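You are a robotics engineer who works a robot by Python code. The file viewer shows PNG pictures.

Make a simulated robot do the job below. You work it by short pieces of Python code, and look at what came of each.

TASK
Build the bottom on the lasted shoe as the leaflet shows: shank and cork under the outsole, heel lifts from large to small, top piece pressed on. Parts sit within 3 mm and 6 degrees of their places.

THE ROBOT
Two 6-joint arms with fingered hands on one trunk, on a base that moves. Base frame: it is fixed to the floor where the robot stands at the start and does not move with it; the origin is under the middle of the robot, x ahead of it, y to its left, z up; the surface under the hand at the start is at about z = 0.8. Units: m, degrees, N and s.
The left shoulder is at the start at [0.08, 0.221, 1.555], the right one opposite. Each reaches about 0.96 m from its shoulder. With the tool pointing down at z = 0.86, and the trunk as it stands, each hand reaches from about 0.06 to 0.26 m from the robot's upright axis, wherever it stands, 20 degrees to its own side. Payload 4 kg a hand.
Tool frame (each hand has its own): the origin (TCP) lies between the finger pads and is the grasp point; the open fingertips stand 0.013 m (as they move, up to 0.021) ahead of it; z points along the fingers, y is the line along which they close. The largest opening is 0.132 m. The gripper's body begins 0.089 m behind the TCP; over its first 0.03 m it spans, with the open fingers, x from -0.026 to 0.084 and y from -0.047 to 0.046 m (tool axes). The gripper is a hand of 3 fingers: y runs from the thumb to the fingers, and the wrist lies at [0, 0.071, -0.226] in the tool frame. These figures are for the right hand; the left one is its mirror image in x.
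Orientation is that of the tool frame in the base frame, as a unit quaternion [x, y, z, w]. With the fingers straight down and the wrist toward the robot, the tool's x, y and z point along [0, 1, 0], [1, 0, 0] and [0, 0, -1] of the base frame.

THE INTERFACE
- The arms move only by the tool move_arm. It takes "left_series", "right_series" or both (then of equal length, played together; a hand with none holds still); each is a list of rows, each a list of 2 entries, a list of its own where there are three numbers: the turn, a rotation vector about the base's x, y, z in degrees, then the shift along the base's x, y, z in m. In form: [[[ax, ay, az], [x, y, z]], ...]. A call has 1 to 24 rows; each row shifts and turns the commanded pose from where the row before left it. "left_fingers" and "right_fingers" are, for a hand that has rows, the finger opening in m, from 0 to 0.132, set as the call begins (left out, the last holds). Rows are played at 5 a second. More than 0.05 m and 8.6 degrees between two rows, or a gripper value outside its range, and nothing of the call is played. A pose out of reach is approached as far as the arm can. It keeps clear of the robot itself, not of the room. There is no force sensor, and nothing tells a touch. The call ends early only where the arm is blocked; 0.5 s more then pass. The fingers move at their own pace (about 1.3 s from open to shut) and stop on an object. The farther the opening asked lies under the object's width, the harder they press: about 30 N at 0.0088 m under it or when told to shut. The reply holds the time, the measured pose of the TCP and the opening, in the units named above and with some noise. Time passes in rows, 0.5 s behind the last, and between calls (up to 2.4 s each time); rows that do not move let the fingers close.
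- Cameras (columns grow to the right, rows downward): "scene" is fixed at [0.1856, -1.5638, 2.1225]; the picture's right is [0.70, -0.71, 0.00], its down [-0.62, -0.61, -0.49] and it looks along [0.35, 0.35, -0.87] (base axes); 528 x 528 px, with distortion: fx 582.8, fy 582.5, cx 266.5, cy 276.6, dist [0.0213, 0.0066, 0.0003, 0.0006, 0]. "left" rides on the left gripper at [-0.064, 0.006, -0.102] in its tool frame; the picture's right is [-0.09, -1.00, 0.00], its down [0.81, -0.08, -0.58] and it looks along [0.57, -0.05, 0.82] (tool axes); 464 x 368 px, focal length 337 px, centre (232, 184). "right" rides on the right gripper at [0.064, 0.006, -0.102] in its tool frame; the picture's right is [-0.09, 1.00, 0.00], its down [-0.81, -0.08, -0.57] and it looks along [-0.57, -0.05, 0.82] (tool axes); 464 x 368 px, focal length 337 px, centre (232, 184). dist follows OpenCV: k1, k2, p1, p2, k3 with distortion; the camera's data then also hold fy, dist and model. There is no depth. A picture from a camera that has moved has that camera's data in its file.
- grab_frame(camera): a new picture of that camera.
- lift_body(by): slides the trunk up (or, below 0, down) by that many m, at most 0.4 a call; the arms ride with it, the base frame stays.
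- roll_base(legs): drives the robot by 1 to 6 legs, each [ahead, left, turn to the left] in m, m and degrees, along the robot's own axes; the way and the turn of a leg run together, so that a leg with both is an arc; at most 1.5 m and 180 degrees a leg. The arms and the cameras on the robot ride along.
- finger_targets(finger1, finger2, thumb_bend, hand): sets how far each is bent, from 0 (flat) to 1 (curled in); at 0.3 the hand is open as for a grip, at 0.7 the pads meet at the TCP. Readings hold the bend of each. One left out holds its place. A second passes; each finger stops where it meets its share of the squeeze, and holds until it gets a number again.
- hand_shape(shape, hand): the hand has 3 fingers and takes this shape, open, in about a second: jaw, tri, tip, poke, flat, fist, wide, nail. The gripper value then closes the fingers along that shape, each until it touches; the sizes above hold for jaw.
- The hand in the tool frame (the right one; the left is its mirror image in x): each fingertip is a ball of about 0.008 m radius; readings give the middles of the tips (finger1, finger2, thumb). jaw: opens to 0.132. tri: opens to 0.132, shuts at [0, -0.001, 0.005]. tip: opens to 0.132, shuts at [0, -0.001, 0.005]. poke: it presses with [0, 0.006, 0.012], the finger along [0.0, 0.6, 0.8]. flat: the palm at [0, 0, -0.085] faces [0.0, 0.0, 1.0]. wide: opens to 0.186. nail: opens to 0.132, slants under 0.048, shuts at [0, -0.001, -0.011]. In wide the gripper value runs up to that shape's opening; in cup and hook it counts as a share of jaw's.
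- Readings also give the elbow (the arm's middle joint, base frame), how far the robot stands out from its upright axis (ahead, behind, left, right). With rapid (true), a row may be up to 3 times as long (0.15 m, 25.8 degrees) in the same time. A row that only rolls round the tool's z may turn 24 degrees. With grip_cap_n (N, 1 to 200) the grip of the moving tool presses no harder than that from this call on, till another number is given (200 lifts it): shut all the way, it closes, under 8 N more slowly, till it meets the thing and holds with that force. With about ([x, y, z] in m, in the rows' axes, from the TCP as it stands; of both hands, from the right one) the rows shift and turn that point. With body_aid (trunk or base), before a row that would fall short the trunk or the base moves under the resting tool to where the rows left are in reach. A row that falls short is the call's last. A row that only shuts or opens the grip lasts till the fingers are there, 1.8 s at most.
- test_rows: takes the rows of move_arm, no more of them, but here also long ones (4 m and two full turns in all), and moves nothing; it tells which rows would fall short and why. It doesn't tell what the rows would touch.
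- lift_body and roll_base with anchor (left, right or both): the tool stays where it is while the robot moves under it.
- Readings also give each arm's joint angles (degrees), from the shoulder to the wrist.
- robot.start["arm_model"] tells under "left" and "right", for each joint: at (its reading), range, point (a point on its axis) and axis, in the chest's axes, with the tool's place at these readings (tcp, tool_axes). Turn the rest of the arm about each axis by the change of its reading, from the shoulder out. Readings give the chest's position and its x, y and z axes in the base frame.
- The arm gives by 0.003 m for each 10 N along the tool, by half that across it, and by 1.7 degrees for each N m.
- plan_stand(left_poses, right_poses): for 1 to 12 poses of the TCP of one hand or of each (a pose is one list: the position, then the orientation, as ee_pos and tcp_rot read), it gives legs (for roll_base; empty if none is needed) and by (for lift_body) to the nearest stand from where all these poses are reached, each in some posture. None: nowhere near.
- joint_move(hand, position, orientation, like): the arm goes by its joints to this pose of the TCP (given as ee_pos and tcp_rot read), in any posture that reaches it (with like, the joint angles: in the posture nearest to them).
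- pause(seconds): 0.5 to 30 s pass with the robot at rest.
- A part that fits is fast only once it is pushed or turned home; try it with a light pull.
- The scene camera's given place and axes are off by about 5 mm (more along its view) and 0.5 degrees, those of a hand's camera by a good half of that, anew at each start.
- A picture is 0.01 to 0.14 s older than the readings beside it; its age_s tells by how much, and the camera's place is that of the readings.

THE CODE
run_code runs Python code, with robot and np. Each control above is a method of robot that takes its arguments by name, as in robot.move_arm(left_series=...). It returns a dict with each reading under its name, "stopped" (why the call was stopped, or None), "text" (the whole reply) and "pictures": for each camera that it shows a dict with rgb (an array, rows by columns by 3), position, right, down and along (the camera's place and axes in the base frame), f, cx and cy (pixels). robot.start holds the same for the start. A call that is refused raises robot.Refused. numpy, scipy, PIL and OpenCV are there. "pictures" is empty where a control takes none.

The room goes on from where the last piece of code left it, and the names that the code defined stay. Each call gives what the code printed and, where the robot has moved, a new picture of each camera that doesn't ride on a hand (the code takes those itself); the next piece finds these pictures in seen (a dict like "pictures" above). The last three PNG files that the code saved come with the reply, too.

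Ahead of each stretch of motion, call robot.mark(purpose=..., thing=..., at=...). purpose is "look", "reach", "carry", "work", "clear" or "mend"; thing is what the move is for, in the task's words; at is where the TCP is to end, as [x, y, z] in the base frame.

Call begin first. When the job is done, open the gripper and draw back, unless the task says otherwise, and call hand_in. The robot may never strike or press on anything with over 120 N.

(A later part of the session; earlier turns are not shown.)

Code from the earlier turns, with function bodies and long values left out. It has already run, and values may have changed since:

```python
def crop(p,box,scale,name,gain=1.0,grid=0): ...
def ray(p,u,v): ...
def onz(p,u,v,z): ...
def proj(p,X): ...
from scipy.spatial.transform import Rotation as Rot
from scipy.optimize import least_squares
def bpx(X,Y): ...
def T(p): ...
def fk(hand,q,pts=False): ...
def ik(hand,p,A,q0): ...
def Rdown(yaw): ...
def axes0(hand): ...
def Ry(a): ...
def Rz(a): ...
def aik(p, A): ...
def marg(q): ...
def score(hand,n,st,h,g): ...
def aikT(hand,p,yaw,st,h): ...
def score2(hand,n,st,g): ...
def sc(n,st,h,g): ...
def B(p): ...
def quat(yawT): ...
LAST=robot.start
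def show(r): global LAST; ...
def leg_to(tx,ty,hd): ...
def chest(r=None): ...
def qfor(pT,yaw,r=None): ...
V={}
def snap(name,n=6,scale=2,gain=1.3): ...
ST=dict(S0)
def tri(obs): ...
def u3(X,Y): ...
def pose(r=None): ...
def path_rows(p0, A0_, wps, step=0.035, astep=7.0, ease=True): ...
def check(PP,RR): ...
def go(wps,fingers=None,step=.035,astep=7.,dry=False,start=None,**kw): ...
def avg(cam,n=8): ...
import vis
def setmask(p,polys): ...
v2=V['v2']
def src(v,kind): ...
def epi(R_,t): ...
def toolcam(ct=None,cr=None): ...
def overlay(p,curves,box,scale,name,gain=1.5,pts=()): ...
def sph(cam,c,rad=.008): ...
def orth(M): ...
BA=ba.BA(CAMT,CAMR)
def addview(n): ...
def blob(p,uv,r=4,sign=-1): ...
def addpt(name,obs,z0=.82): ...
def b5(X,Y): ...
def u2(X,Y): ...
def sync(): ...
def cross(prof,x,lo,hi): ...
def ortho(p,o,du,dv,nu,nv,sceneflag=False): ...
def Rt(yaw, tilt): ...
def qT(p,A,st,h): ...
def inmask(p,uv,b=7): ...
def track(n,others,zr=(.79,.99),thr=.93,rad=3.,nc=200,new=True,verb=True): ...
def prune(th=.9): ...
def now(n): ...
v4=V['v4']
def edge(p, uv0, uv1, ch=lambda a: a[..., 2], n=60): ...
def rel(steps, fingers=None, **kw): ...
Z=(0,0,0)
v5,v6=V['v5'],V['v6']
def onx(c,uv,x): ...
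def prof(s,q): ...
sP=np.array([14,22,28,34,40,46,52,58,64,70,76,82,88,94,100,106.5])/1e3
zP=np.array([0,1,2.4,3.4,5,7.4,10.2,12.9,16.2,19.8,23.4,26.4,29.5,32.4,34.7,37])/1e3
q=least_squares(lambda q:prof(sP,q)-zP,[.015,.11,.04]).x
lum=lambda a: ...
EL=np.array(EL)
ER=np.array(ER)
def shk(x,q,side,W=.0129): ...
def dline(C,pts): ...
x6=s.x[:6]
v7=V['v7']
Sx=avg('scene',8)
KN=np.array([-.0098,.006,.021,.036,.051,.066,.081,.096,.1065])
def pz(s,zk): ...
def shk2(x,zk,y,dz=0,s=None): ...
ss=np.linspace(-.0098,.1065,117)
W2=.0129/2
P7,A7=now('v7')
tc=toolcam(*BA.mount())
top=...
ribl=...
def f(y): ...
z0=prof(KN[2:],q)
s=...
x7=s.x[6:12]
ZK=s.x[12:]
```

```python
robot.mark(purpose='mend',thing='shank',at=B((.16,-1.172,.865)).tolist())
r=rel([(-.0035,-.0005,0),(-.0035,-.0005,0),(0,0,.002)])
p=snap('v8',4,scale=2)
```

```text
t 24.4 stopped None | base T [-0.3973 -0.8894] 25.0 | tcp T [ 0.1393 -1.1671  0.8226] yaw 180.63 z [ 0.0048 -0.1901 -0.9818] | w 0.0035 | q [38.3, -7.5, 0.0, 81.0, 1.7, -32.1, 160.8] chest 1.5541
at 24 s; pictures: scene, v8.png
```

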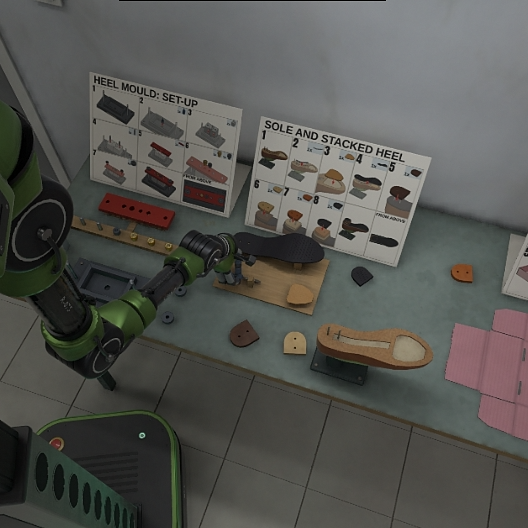

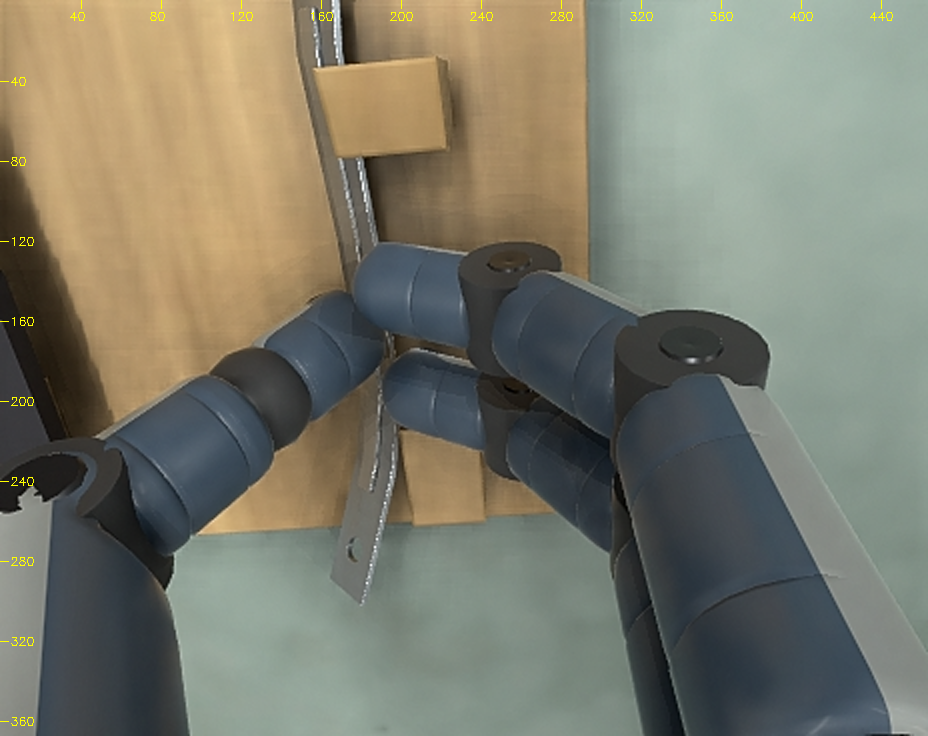

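```python
print(LAST['right_fingertips'],LAST['right_bend'])
v8=snap('v8',8); addview('v8')
setmask(v8,[[(0,215),(135,140),(165,140),(143,0),(175,0),(190,115),(285,115),(390,155),(464,330),(464,368),(315,368),(298,275),(205,225),(185,310),(160,295),(175,200),(90,290),(95,368),(0,368)]])
track('v8',['v7','v5'],(.795,.86),thr=.93)
BA.solve(verbose=False); print(prune()); BA.solve(verbose=['v7','v8']); sync(); P8,A8=now('v8'); print(P8)
overlay(v8,[],(120,130,230,310),7,'a.png',1.5)
overlay(v8,[],(120,0,230,150),7,'b.png',1.5)
print([P8+A8@np.array(c) for c in v8['r']['right_fingertips']])
```

```text
[[0.0123, -0.008, -0.001], [-0.0117, -0.0083, -0.0007], [0.0004, -0.022, 0.0045]] [0.77, 0.77, 0.62]
v8 old 4 new 52
26
mount mm [ 2.25  0.04 -0.63] deg [0.27 0.13 0.06] f,k [-0.0005 -0.0008] pts 225
  v7 50 med 0.16 [ 0.1  -0.01 -0.51] [0.07 0.47 0.05]
  v8 45 med 0.16 [-0.25 -0.2   0.17] [-0.    0.13 -0.05]
[ 0.1395 -1.1674  0.823 ]
[array([ 0.1476, -1.1792,  0.8264]), array([ 0.1477, -1.1557,  0.8215]), array([ 0.1615, -1.1684,  0.8187])]
at 24 s; pictures: v8.png, a.png, b.png
```

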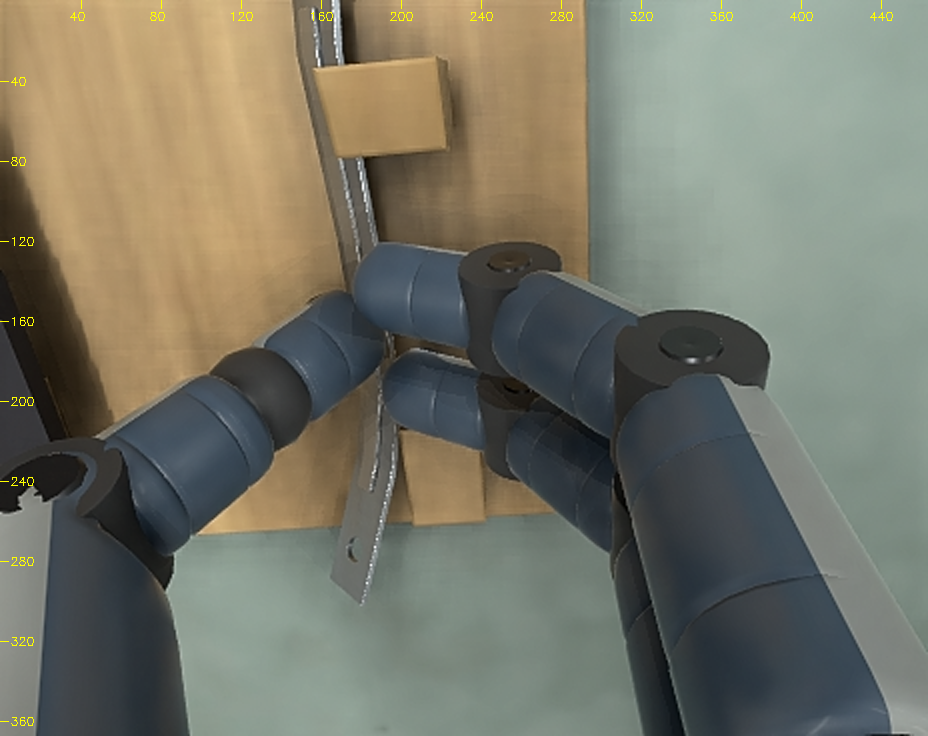

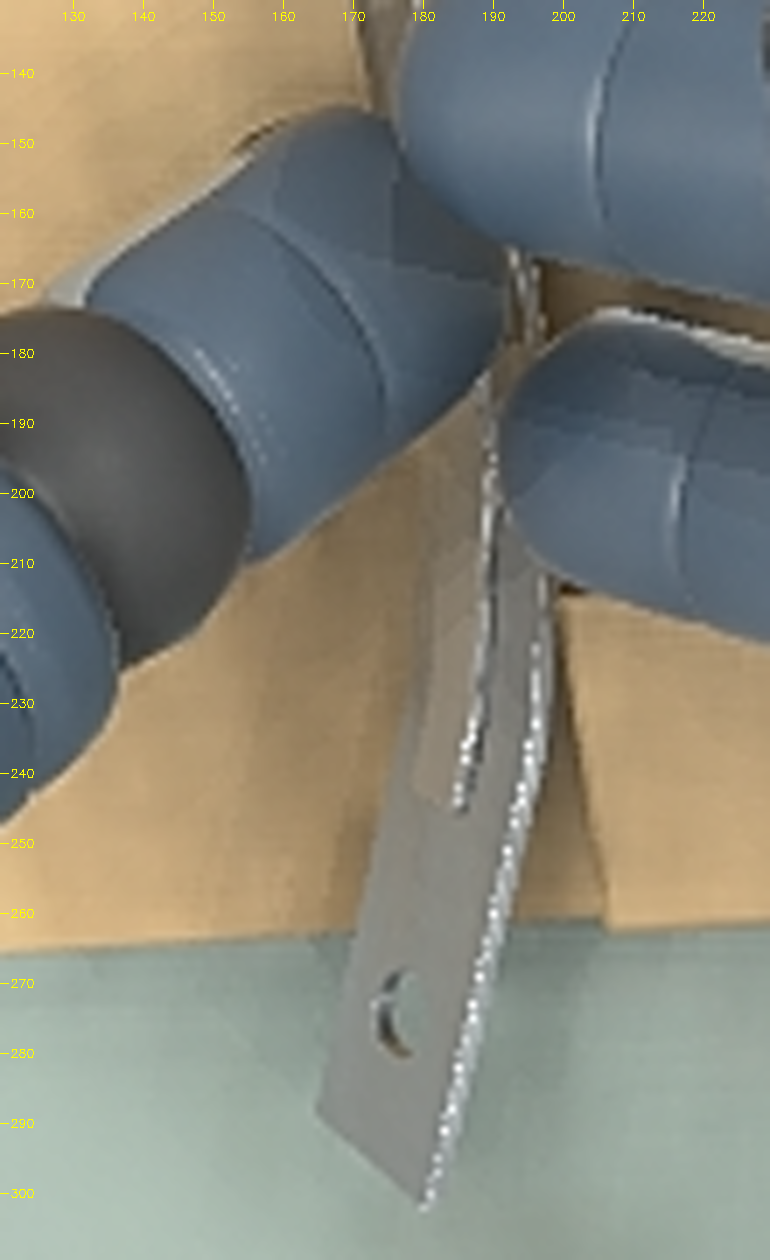

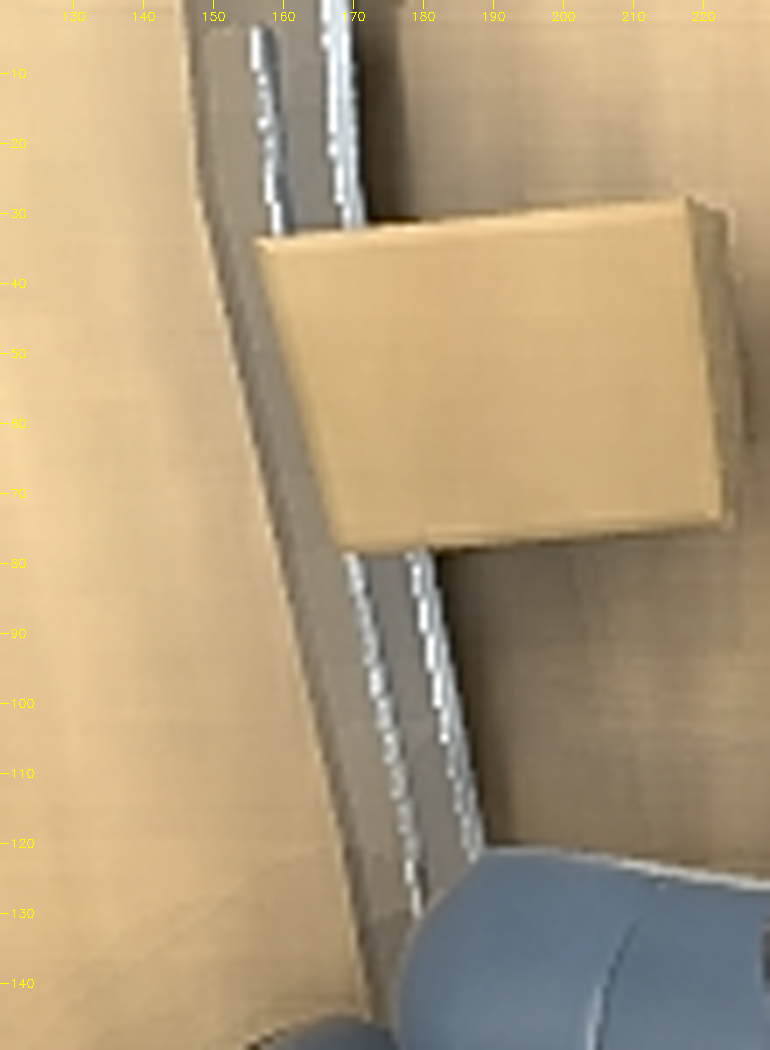

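```python
def p7(X,Y): return (120+X/7-.5,130+Y/7-.5)
def p7b(X,Y): return (120+X/7-.5,Y/7-.5)
low=np.array([p7(315,1108),p7(357,930),p7(400,760),p7(418,620),p7(418,480),p7(365,40),p7b(345,900),p7b(300,660),p7b(250,440),p7b(198,210),p7b(181,10)])
hi=np.array([p7(424,1205),p7(470,1020),p7(520,800),p7(541,680),p7b(470,850),p7b(420,570),p7b(345,215),p7b(332,10)])
tc=toolcam(*BA.mount())
def f(x):
    L=vis.prj(tc,shk2(x,ZK,-W2)); R_=vis.prj(tc,shk2(x,ZK,W2))
    return np.r_[dline(L,low),dline(R_,hi),(L[0]-low[0])*2,(R_[0]-hi[0])*2,(vis.prj(tc,x[:3])-p7(398,1012)),vis.prj(tc,shk2(x,ZK,.0025,-.0005,[.015,.1005])).ravel()-np.r_[p7(460,808),p7b(258,27)]]
s=least_squares(f,x7,loss='soft_l1',f_scale=.5,x_scale=np.r_[[.001]*3,[.02]*3]); x8=s.x; print(np.median(abs(s.fun)))
for sv in KN: print(sv,'top',P8+A8@shk2(x8,ZK,W2,0,sv)[0],'bot',P8+A8@shk2(x8,ZK,-W2,0,sv)[0])
print('front block',tri([(v8,p7b(257,240)),(v5,u3(527,75)),(v4,u3(579,57))]),tri([(v8,p7b(335,550)),(v5,u3(557,210)),(v4,u3(598,171))]))
print('rear block',tri([(v8,p7(607,930)),(v7,u3(668,781)),(v4,u3(671,678))]))
```

```text
0.39836678789112057
-0.0098 top [ 0.1663 -1.1086  0.8235] bot [ 0.1751 -1.1088  0.8141]
0.006 top [ 0.1614 -1.123   0.8192] bot [ 0.1703 -1.1232  0.8098]
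0.021 top [ 0.1569 -1.1367  0.8152] bot [ 0.1657 -1.1369  0.8058]
0.036 top [ 0.1544 -1.1517  0.8132] bot [ 0.1633 -1.1519  0.8039]
0.051 top [ 0.1545 -1.1684  0.8137] bot [ 0.1634 -1.1686  0.8043]
0.066 top [ 0.1543 -1.1848  0.8138] bot [ 0.1632 -1.185   0.8045]
0.081 top [ 0.1551 -1.2018  0.815 ] bot [ 0.164  -1.202   0.8056]
0.096 top [ 0.1562 -1.219   0.8164] bot [ 0.1651 -1.2192  0.807 ]
0.1065 top [ 0.1548 -1.2297  0.8153] bot [ 0.1636 -1.2299  0.8059]
front block (array([ 0.154 , -1.2139,  0.843 ]), [[1.2, 2.7], [-0.0, 0.4], [-0.9, -2.6]]) (array([ 0.1543, -1.2023,  0.8357]), [[1.6, 2.0], [-0.5, 0.1], [-0.9, -1.8]])
rear block (array([ 0.1545, -1.1203,  0.8122]), [[0.2, -0.2], [1.4, 0.2], [-1.4, -0.1]])
at 24 s; pictures: none, as the robot has not moved
```

```python
ax=A8[:,1]*(-5.5)
print(Rot.from_rotvec(2*ax,degrees=True).as_matrix()@A8)
robot.mark(purpose='mend',thing='shank',at=B((.170,-1.170,.85)).tolist())
r=rel([((.004,-.002,.001),ax),((.012,-.001,0),ax),(.009,0,-.002),(.004,0,0),(.004,0,0),(.0035,0,0),(-.003,0,0),(-.003,0,.004),(0,0,.012),(-.002,0,.014)],fingers=.024)
print(r['right_fingertips'])
p=snap('v9',8,scale=3); addview('v9')
```

```text
[[ 0.0102 -0.9999  0.0009]
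 [-0.9999 -0.0102 -0.0005]
 [ 0.0005 -0.0009 -1.    ]]
t 26.9 stopped None | base T [-0.3973 -0.8894] 25.0 | tcp T [ 0.1682 -1.1698  0.8512] yaw 180.66 z [ 0.0011 -0.0017 -1.    ] | w 0.0248 | q [44.4, -3.1, 0.0, 82.2, 19.1, -42.5, 149.8] chest 1.5541
[[0.0126, 0.0199, 0.0053], [-0.0115, 0.0202, 0.0054], [-0.0005, -0.0213, 0.0043]]
at 27 s; pictures: scene, v9.png
```

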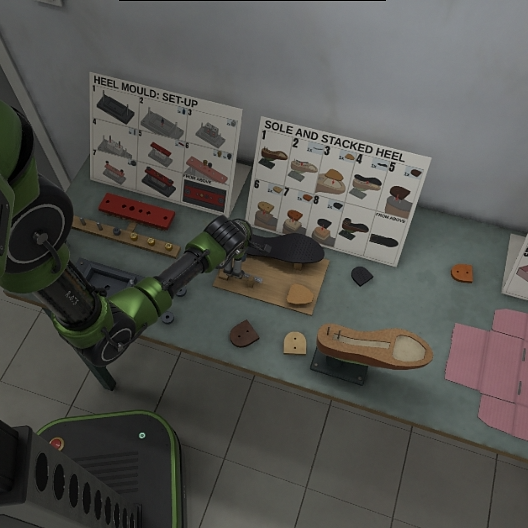

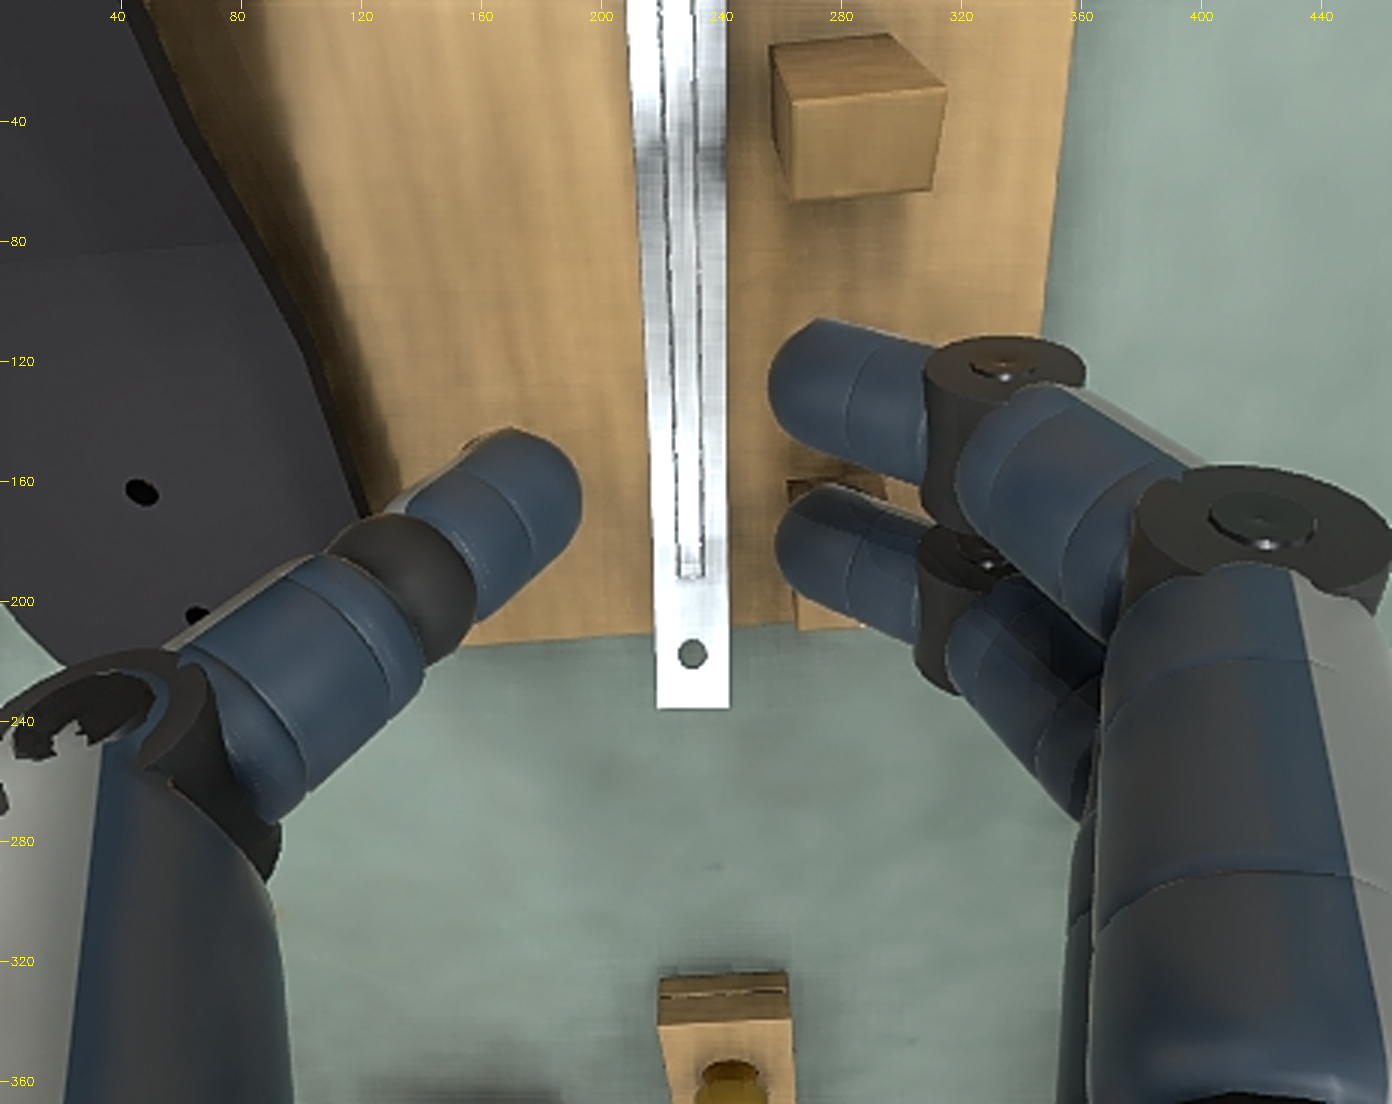

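```python
robot.mark(purpose='mend',thing='shank',at=B((.169,-1.170,.81)).tolist())
r=robot.hand_shape(shape='nail',hand='right'); show(r); print(r['right_fingertips'],r['right_bend'])
r=rel([Z],fingers=.023); print(r['right_fingertips'],r['right_bend'])
p=snap('v10',8,scale=3); addview('v10')
print(r['text'])
```

```text
t 27.9 stopped None | base T [-0.3973 -0.8894] 25.0 | tcp T [ 0.1682 -1.17    0.851 ] yaw 180.66 z [-0.0006 -0.0028 -1.    ] | w 0.1306 | q [44.4, -3.0, 0.0, 82.2, 19.0, -42.5, 149.8] chest 1.5549
[[0.0124, 0.0727, 0.0055], [-0.0121, 0.071, 0.0067], [0.0001, -0.0739, 0.004]] [0.31, 0.31, 0.31]
t 30.5 stopped None | base T [-0.3973 -0.8894] 25.0 | tcp T [ 0.1682 -1.17    0.8509] yaw 180.66 z [-0.0006 -0.0028 -1.    ] | w 0.023 | q [44.4, -3.0, 0.0, 82.2, 19.0, -42.5, 149.8] chest 1.5549
[[0.0122, 0.0192, -0.0111], [-0.0123, 0.0191, -0.0109], [-0.0006, -0.0199, -0.012]] [0.69, 0.69, 0.48]
clock: 30.5
left_ee_pos: [0.0962, -0.5458, 0.9443]
left_tcp_rot: [0.325, 0.913, 0.232, 0.083]
left_grip_width: 0.132
left_shape: jaw
left_bend: [0.3, 0.3, 0.3]
left_fingertips: [[-0.0116, 0.0743, 0.005], [0.0128, 0.0741, 0.0047], [-0.0006, -0.0752, 0.0036]]
left_joint angles: [-0.1, -21.3, 0.0, 115.1, -0.1, -105.1, 0.1]
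left_elbow: [-0.1507, -0.8479, 1.1918]
right_ee_pos: [0.6641, -0.9778, 0.8509]
right_tcp_rot: [0.851, -0.525, 0.001, 0.001]
right_grip_width: 0.023
right_shape: nail
right_bend: [0.69, 0.69, 0.48]
right_fingertips: [[0.0122, 0.0192, -0.0111], [-0.0123, 0.0191, -0.0109], [-0.0006, -0.0199, -0.012]]
right_joint angles: [44.4, -3.0, 0.0, 82.2, 19.0, -42.5, 149.8]
right_elbow: [0.2719, -1.0486, 1.1775]
right joints allow a turn about the tool's z of: [10.0, -330.0]
trunk travel left (down, up): [-0.808, 0.032]
robot x, y, heading: [0.0328, -0.9736, 51.0]
stands out: [0.467, 0.29, 0.292, 0.576]
chest position: [0.0349, -0.9713, 1.5549]
chest axes: [[0.6309, 0.7759, -0.001], [-0.7759, 0.6309, 0.0005], [0.001, 0.0005, 1.0]]
at 30 s; pictures: scene, v10.png
```

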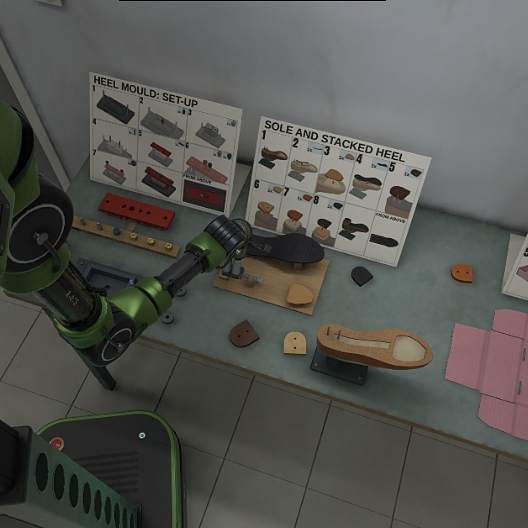

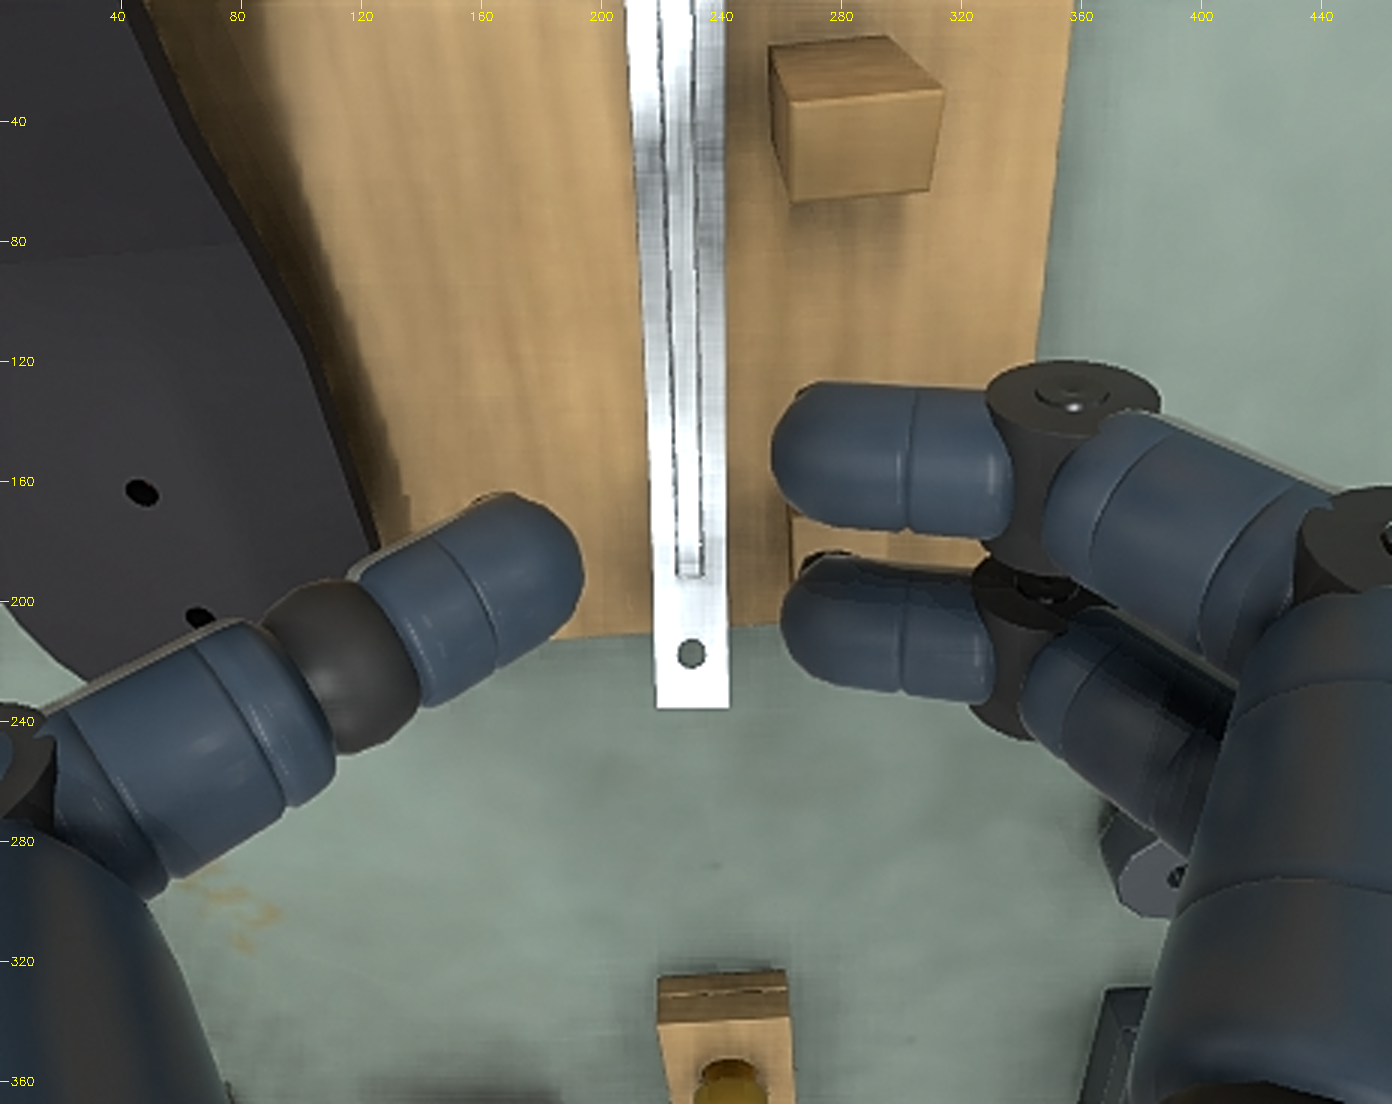

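```python
v9,v10=V['v9'],V['v10']
setmask(v9,[[(0,215),(60,210),(140,140),(197,138),(197,185),(95,290),(100,368),(0,368)],[(464,150),(365,105),(252,98),(252,198),(355,280),(348,368),(464,368)],[(203,0),(248,0),(248,242),(212,242)]])
NAILM=[[(0,230),(80,200),(160,158),(199,165),(199,215),(55,305),(82,368),(0,368)],[(464,155),(380,115),(252,120),(254,232),(340,252),(388,295),(372,368),(464,368)]]
setmask(v10,NAILM+[[(203,0),(248,0),(248,242),(212,242)]])
addpt('sole2',dict(v9=(blob(v9,u3(141,492),8),.3),v10=(blob(v10,u3(141,492),8),.3)))
track('v9',['v8','v4','v3'],(.795,.86),thr=.92); track('v10',['v9','v4'],(.795,.86),thr=.93,new=False)
BA.solve(verbose=False); print(prune()); BA.solve(verbose=['v9','v10']); sync(); Pn,An=now('v10'); print(Pn,BA.X['sole2'],BA.X['boardA'])
tc=toolcam(*BA.mount())
print('thumb',[onx(tc,u3(*uv),0)[1:] for uv in ((514,570),(342,666),(235,735),(100,810))],'mid joint',[onx(tc,u3(-20,770),x)[1:] for x in (.009,)])
print('finger',[onx(tc,u3(*uv),.0203)[1:] for uv in ((1072,396),(1400,535))])
zs=BA.X['sole2'][2]
print('sole edge',[onz(v9,*u3(*uv),zs) for uv in ((354,512),(330,440),(300,352),(243,243))])
print('sole edge low',[onz(v9,*u3(*uv),zs-.005) for uv in ((368,510),(316,345))])
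Lp=np.array([edge(v10,(u-3,v),(u+3,v)) for u,v in ((209.3,8),(212.5,80),(215,120),(217,170),(218.2,225))]); Rp=np.array([edge(v10,(u+3,v),(u-3,v)) for u,v in ((241.5,8),(241.8,80),(241.8,120),(242,170),(242.5,225))])
def f(x):
    L=vis.prj(tc,shk2(x,ZK,-W2)); R_=vis.prj(tc,shk2(x,ZK,W2))
    return np.r_[dline(L,Lp),dline(R_,Rp),(L[0]-u3(656.5,708.5)),(R_[0]-u3(729,708.5)),(vis.prj(tc,x[:3])-blob(v10,u3(691,654),7))*2,[((Pn+An@q_)[2]-.805)/.0005 for q_ in shk2(x,ZK,0,0,[.036,.1065])]]
s=least_squares(f,[-.05,0,.035,0,-.43,0],loss='soft_l1',f_scale=.5,x_scale=np.r_[[.001]*3,[.02]*3]); x10=s.x; print(np.median(abs(s.fun)),s.fun[-2:],np.degrees(x10[3:]))
for sv in KN: print(sv,Pn+An@shk2(x10,ZK,0,0,sv)[0],shk2(x10,ZK,0,0,sv)[0])
bz=np.array([BA.X[k] for k in BA.pi if .125<BA.X[k][0]<.215 and -1.25<BA.X[k][1]<-1.12 and BA.X[k][2]<.81 and (('v9',k) in BA.obs or ('v8',k) in BA.obs)]); print('board z',np.median(bz[:,2]),len(bz))
overlay(v10,[sph(tc,c) for c in v10['r']['right_fingertips']],(120,110,340,250),6,'a.png',2.2)
```

```text
v9 old 27 new 25
v10 old 48 new 0
25
mount mm [ 2.   -0.46 -1.23] deg [ 0.24  0.14 -0.04] f,k [ 0.     -0.0005] pts 246
  v9 47 med 0.16 [ 0.29 -0.33 -0.37] [-0.03 -0.11 -0.  ]
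  v10 41 med 0.18 [ 0.16 -0.3   0.21] [-0.  -0.1 -0. ]
[ 0.168  -1.1697  0.8506] [ 0.2512 -1.1635  0.8252] [ 0.1132 -1.1139  0.8025]
thumb [array([-0.0211, -0.0092]), array([-0.0369, -0.0241]), array([-0.0448, -0.0333]), array([-0.054 , -0.0418])] mid joint [array([-0.0587, -0.0449])]
finger [array([ 0.0373, -0.0166]), array([ 0.0531, -0.0422])]
sole edge [array([ 0.2207, -1.1577,  0.8252]), array([ 0.2208, -1.17  ,  0.8252]), array([ 0.2211, -1.1836,  0.8252]), array([ 0.2238, -1.1988,  0.8252])]
sole edge low [array([ 0.2207, -1.1549,  0.8202]), array([ 0.2208, -1.1825,  0.8202])]
0.12634565397606728 [ 0.0173 -0.0675] [  0.9067 -25.5712   4.0155]
-0.0098 [ 0.1733 -1.1102  0.8216] [-0.0595 -0.006   0.0288]
0.006 [ 0.1725 -1.1245  0.8148] [-0.0453 -0.005   0.0356]
0.021 [ 0.1717 -1.138   0.8085] [-0.0318 -0.004   0.042 ]
0.036 [ 0.1708 -1.153   0.805 ] [-0.0169 -0.003   0.0456]
0.051 [ 0.1698 -1.1696  0.8051] [-0.0003 -0.0018  0.0456]
0.066 [ 0.1688 -1.1859  0.8046] [ 0.016  -0.0006  0.0461]
0.081 [ 0.1678 -1.203   0.8056] [0.0331 0.0006 0.0451]
0.096 [ 0.1668 -1.2202  0.807 ] [0.0503 0.0018 0.0438]
0.1065 [ 0.1662 -1.2308  0.805 ] [0.0609 0.0026 0.0459]
board z 0.7965929101170175 23
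at 30 s; pictures: a.png
```

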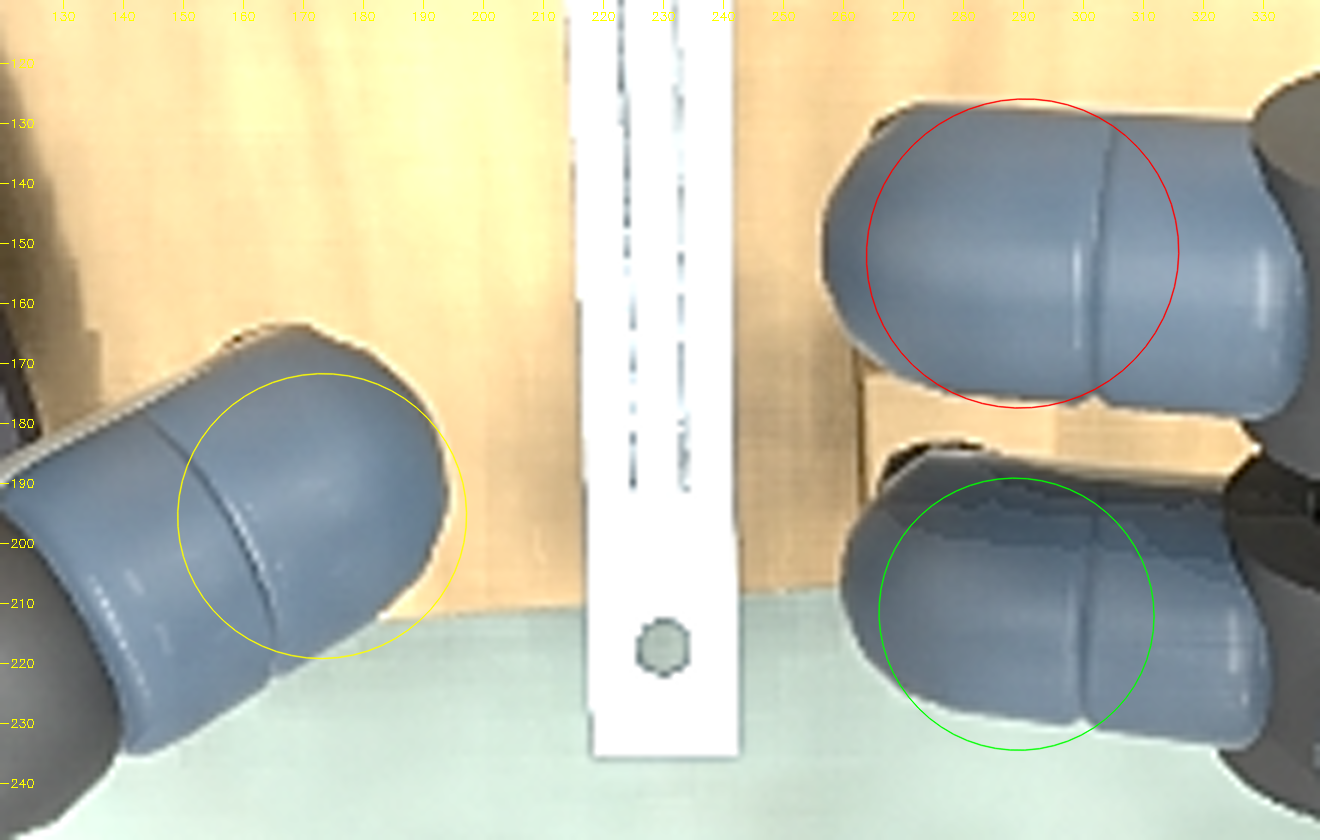

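```python
r=go([((.1677,-1.174,.835),176.7),((.1677,-1.174,.8035),176.7)],start=now('v10'),step=.015)
print(r['right_fingertips'],r['right_bend'])
p=snap('v11',8,scale=3); addview('v11')
```

```text
5 rows; margins [22, 20, 17, 19, 20, 20]
t 32.4 stopped None | base T [-0.3973 -0.8894] 25.0 | tcp T [ 0.1683 -1.175   0.8041] yaw 176.59 z [-0.0003  0.0045 -1.    ] | w 0.0238 | q [44.6, -0.2, 0.0, 70.9, 19.5, -33.2, 151.0] chest 1.5549
[[0.0122, 0.0192, -0.0111], [-0.0118, 0.0199, -0.011], [-0.0003, -0.0216, -0.012]] [0.69, 0.69, 0.48]
at 32 s; pictures: scene, v11.png
```

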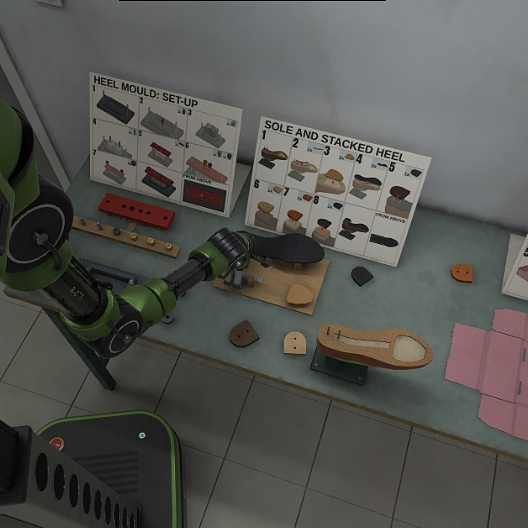

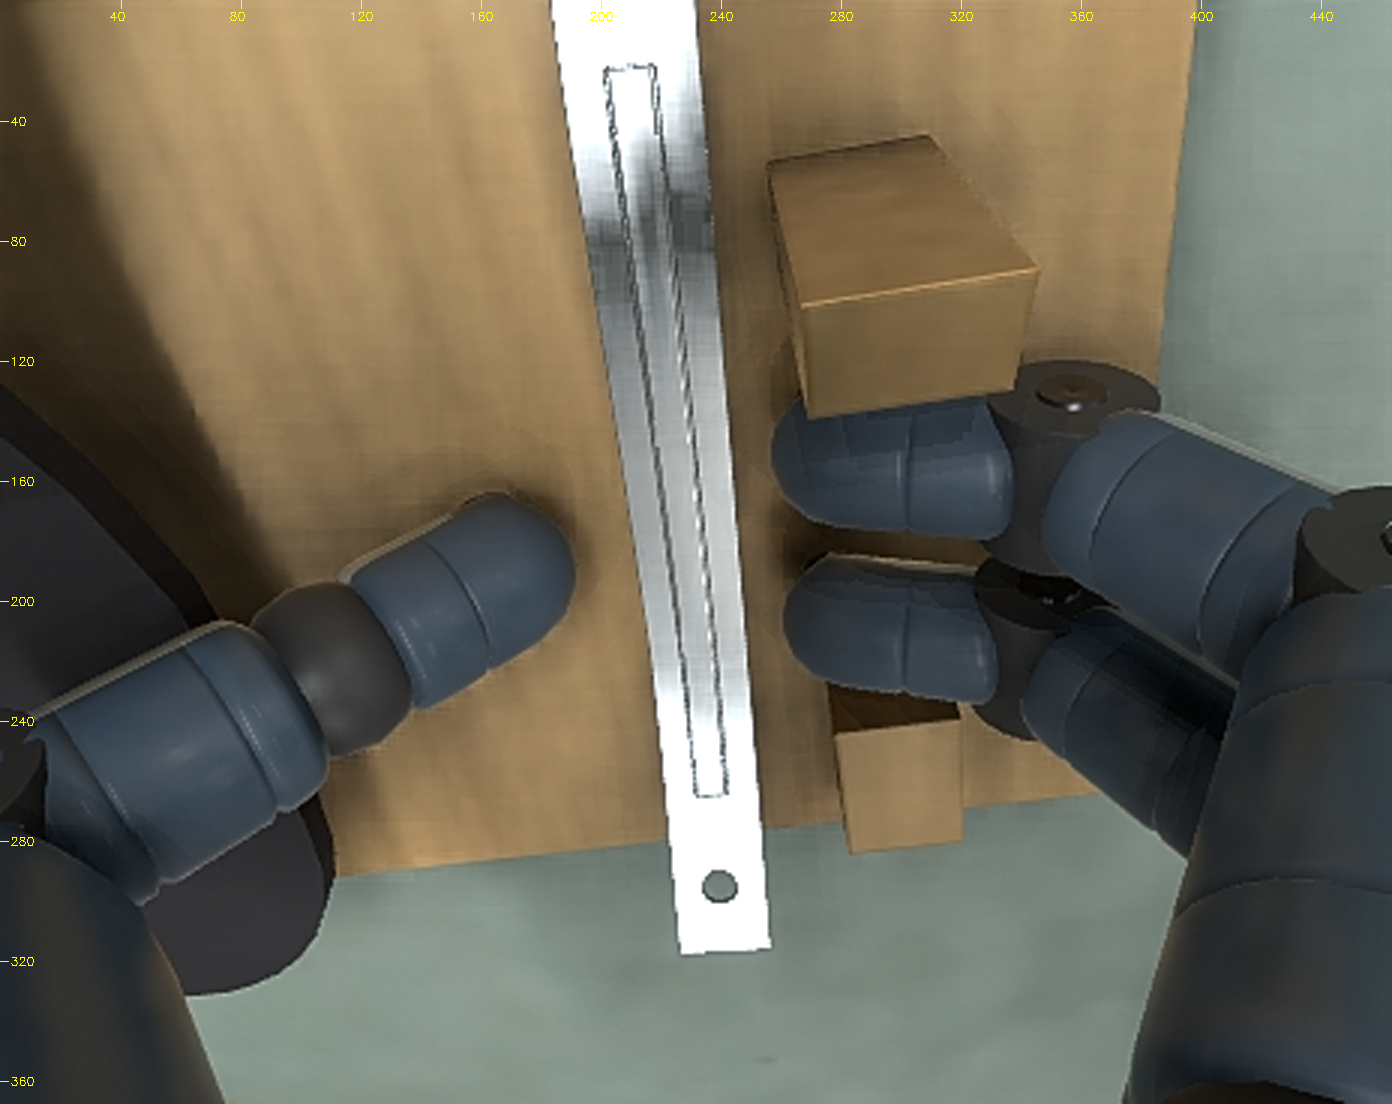

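```python
r=rel([(0,0,-.0012)]); print(r['right_fingertips'],r['right_bend'])
r=rel([Z],fingers=0,grip_cap_n=5); print(r['right_fingertips'],r['right_bend'])
p=snap('v12',8,scale=3,gain=1.15)
```

```text
t 33.0 stopped None | base T [-0.3973 -0.8894] 25.0 | tcp T [ 0.1687 -1.1746  0.8037] yaw 176.59 z [ 0.0042  0.0048 -1.    ] | w 0.0237 | q [44.5, -0.2, 0.0, 70.7, 19.6, -32.9, 150.9] chest 1.555
[[0.0122, 0.0192, -0.0111], [-0.0118, 0.0199, -0.011], [-0.0003, -0.0196, -0.012]] [0.69, 0.69, 0.48]
t 34.5 stopped None | base T [-0.3973 -0.8894] 25.0 | tcp T [ 0.169  -1.1738  0.8037] yaw 176.59 z [ 0.0042  0.0048 -1.    ] | w 0.0047 | q [44.4, -0.2, 0.0, 70.6, 19.6, -32.9, 151.0] chest 1.5549
[[0.0119, 0.009, -0.0107], [-0.0123, 0.0083, -0.0107], [0.0004, -0.0119, -0.0126]] [0.74, 0.74, 0.56]
at 35 s; pictures: scene, v12.png
```

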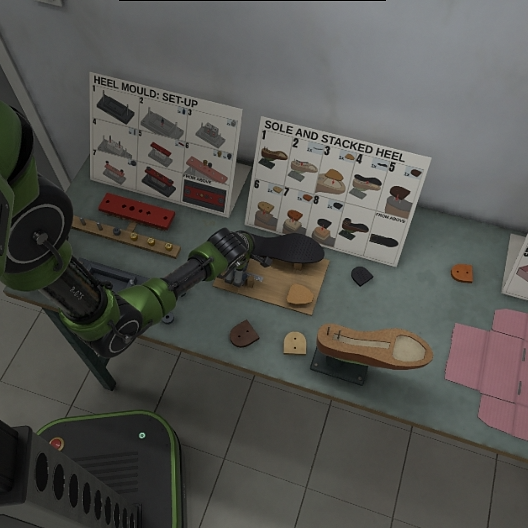

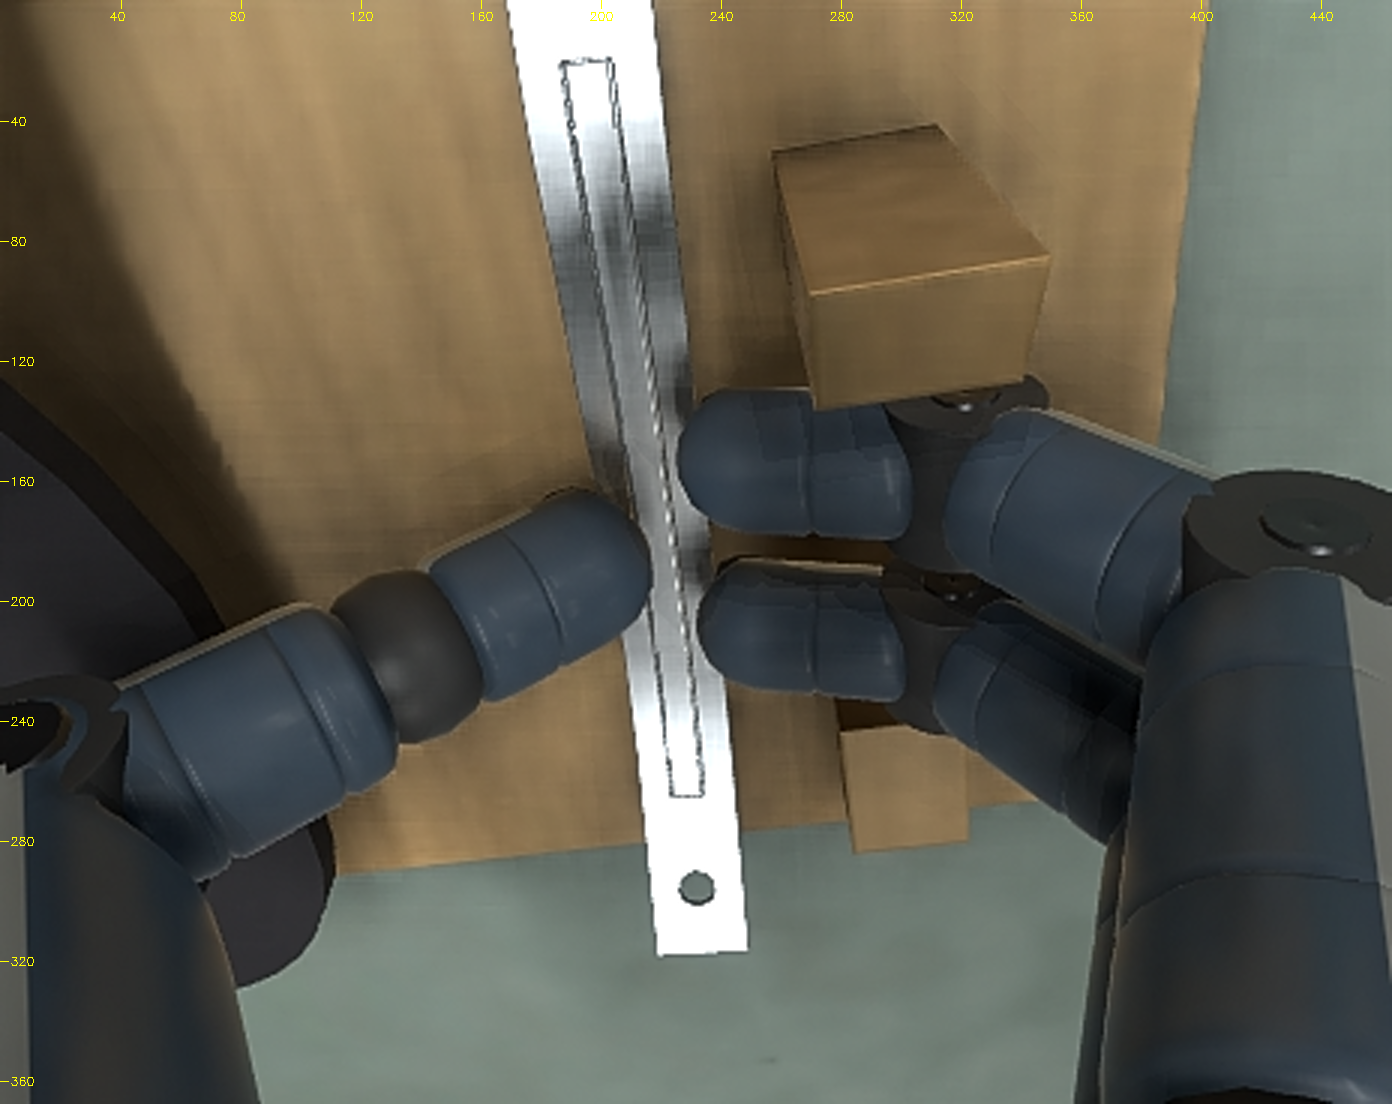

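```python
robot.mark(purpose='carry',thing='shank',at=B((.021,-1.505,.93)).tolist())
r=rel([(0,0,.004),(0,0,.007),(0,0,.008),(0,0,.008),(0,0,.008),(0,0,.006)]); print(r['right_fingertips'],r['right_bend'])
p=snap('v13',8,scale=3,gain=1.15)
```

```text
t 36.9 stopped None | base T [-0.3973 -0.8894] 25.0 | tcp T [ 0.1684 -1.1749  0.8444] yaw 176.59 z [ 0.0007  0.0027 -1.    ] | w 0.0036 | q [44.6, -2.7, 0.0, 80.6, 16.6, -40.3, 154.6] chest 1.5549
[[0.0119, 0.009, -0.0107], [-0.0118, 0.0088, -0.0115], [0.0, -0.0121, -0.0121]] [0.74, 0.74, 0.56]
at 37 s; pictures: scene, v13.png
```

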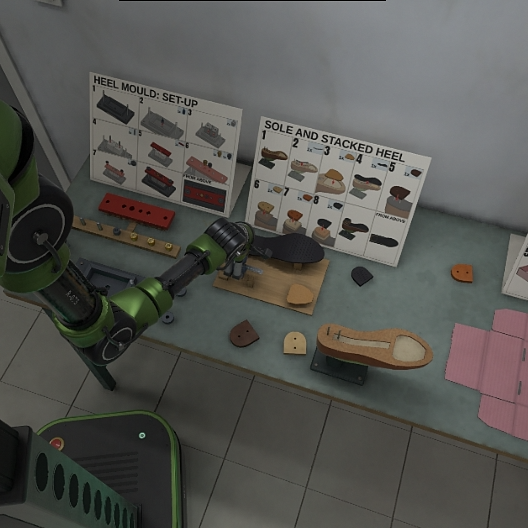

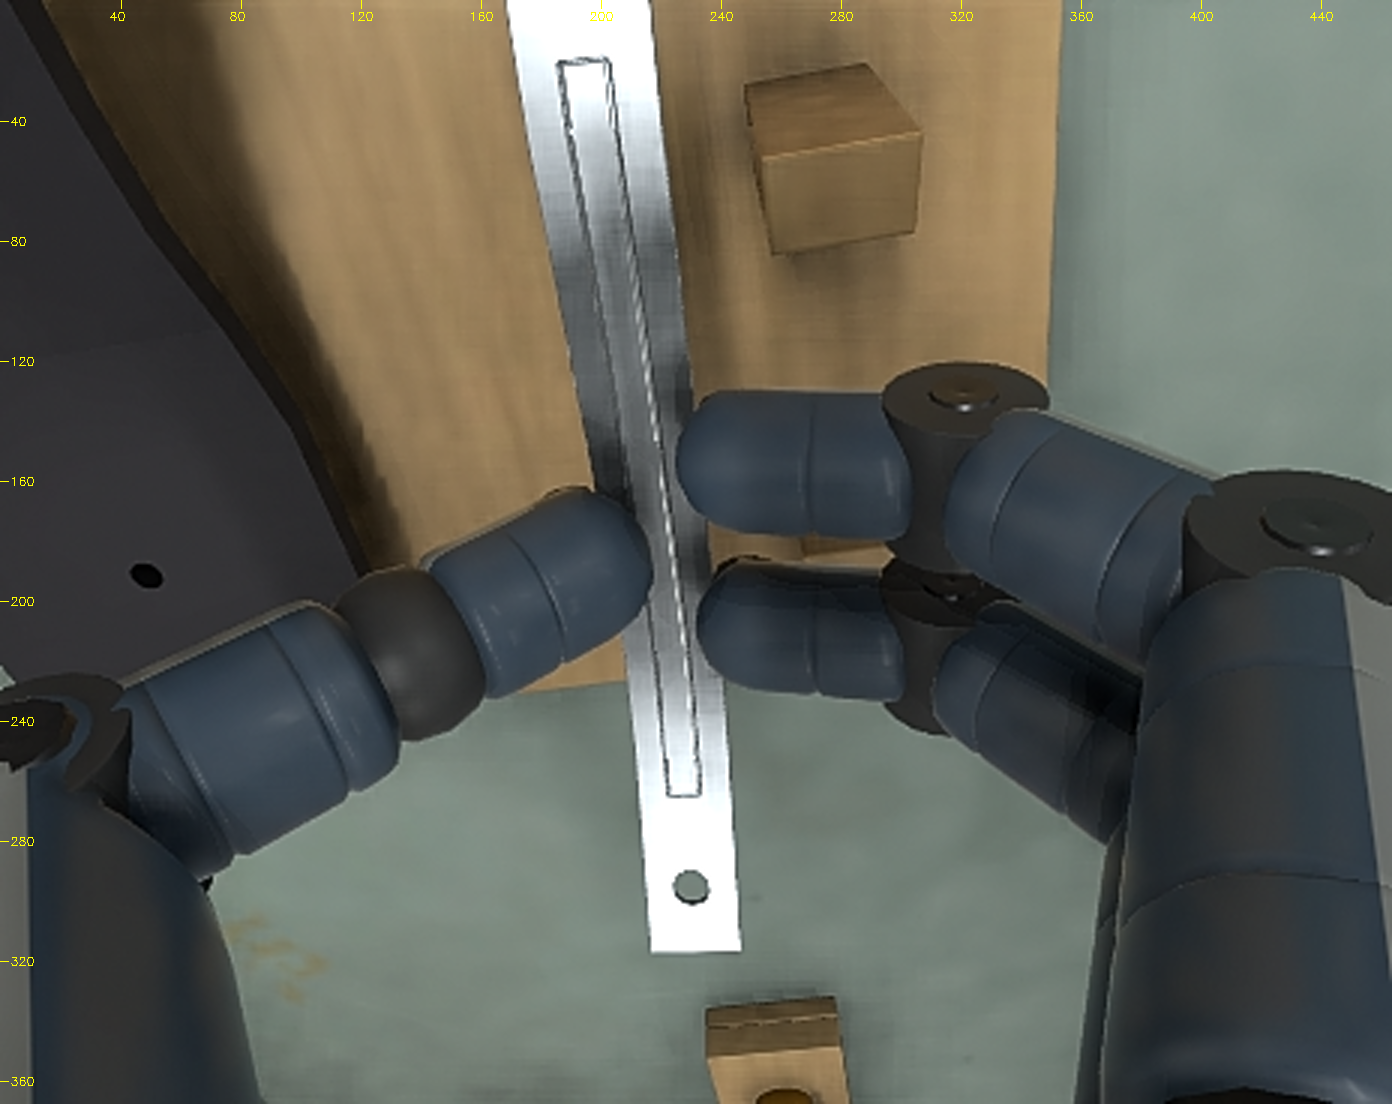

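```python
r=go([((.160,-1.19,.90),Rt(178,0)),((.115,-1.30,.995),Rt(179,5)),((.072,-1.41,1.02),Rt(180,15))],step=.032,astep=5)
r=robot.pause(seconds=.5); show(r)
p=snap('s1',8,scale=3,gain=1.15); addview('s1')
```

```text
12 rows; margins [17, 17, 18, 19, 22, 25, 28, 32, 35, 38, 35, 32, 30]
t 40.5 stopped None | base T [-0.3973 -0.8894] 25.0 | tcp T [ 0.0708 -1.4089  1.0185] yaw 180.43 z [-0.0032 -0.2553 -0.9669] | w 0.0035 | q [77.0, -0.3, 0.0, 106.3, 24.1, -71.4, 121.5] chest 1.5544
t 41.0 stopped None | base T [-0.3973 -0.8894] 25.0 | tcp T [ 0.0708 -1.4088  1.0185] yaw 180.43 z [-0.0032 -0.2553 -0.9669] | w 0.0035 | q [77.0, -0.3, 0.0, 106.3, 24.1, -71.4, 121.5] chest 1.5544
at 41 s; pictures: scene, s1.png
```

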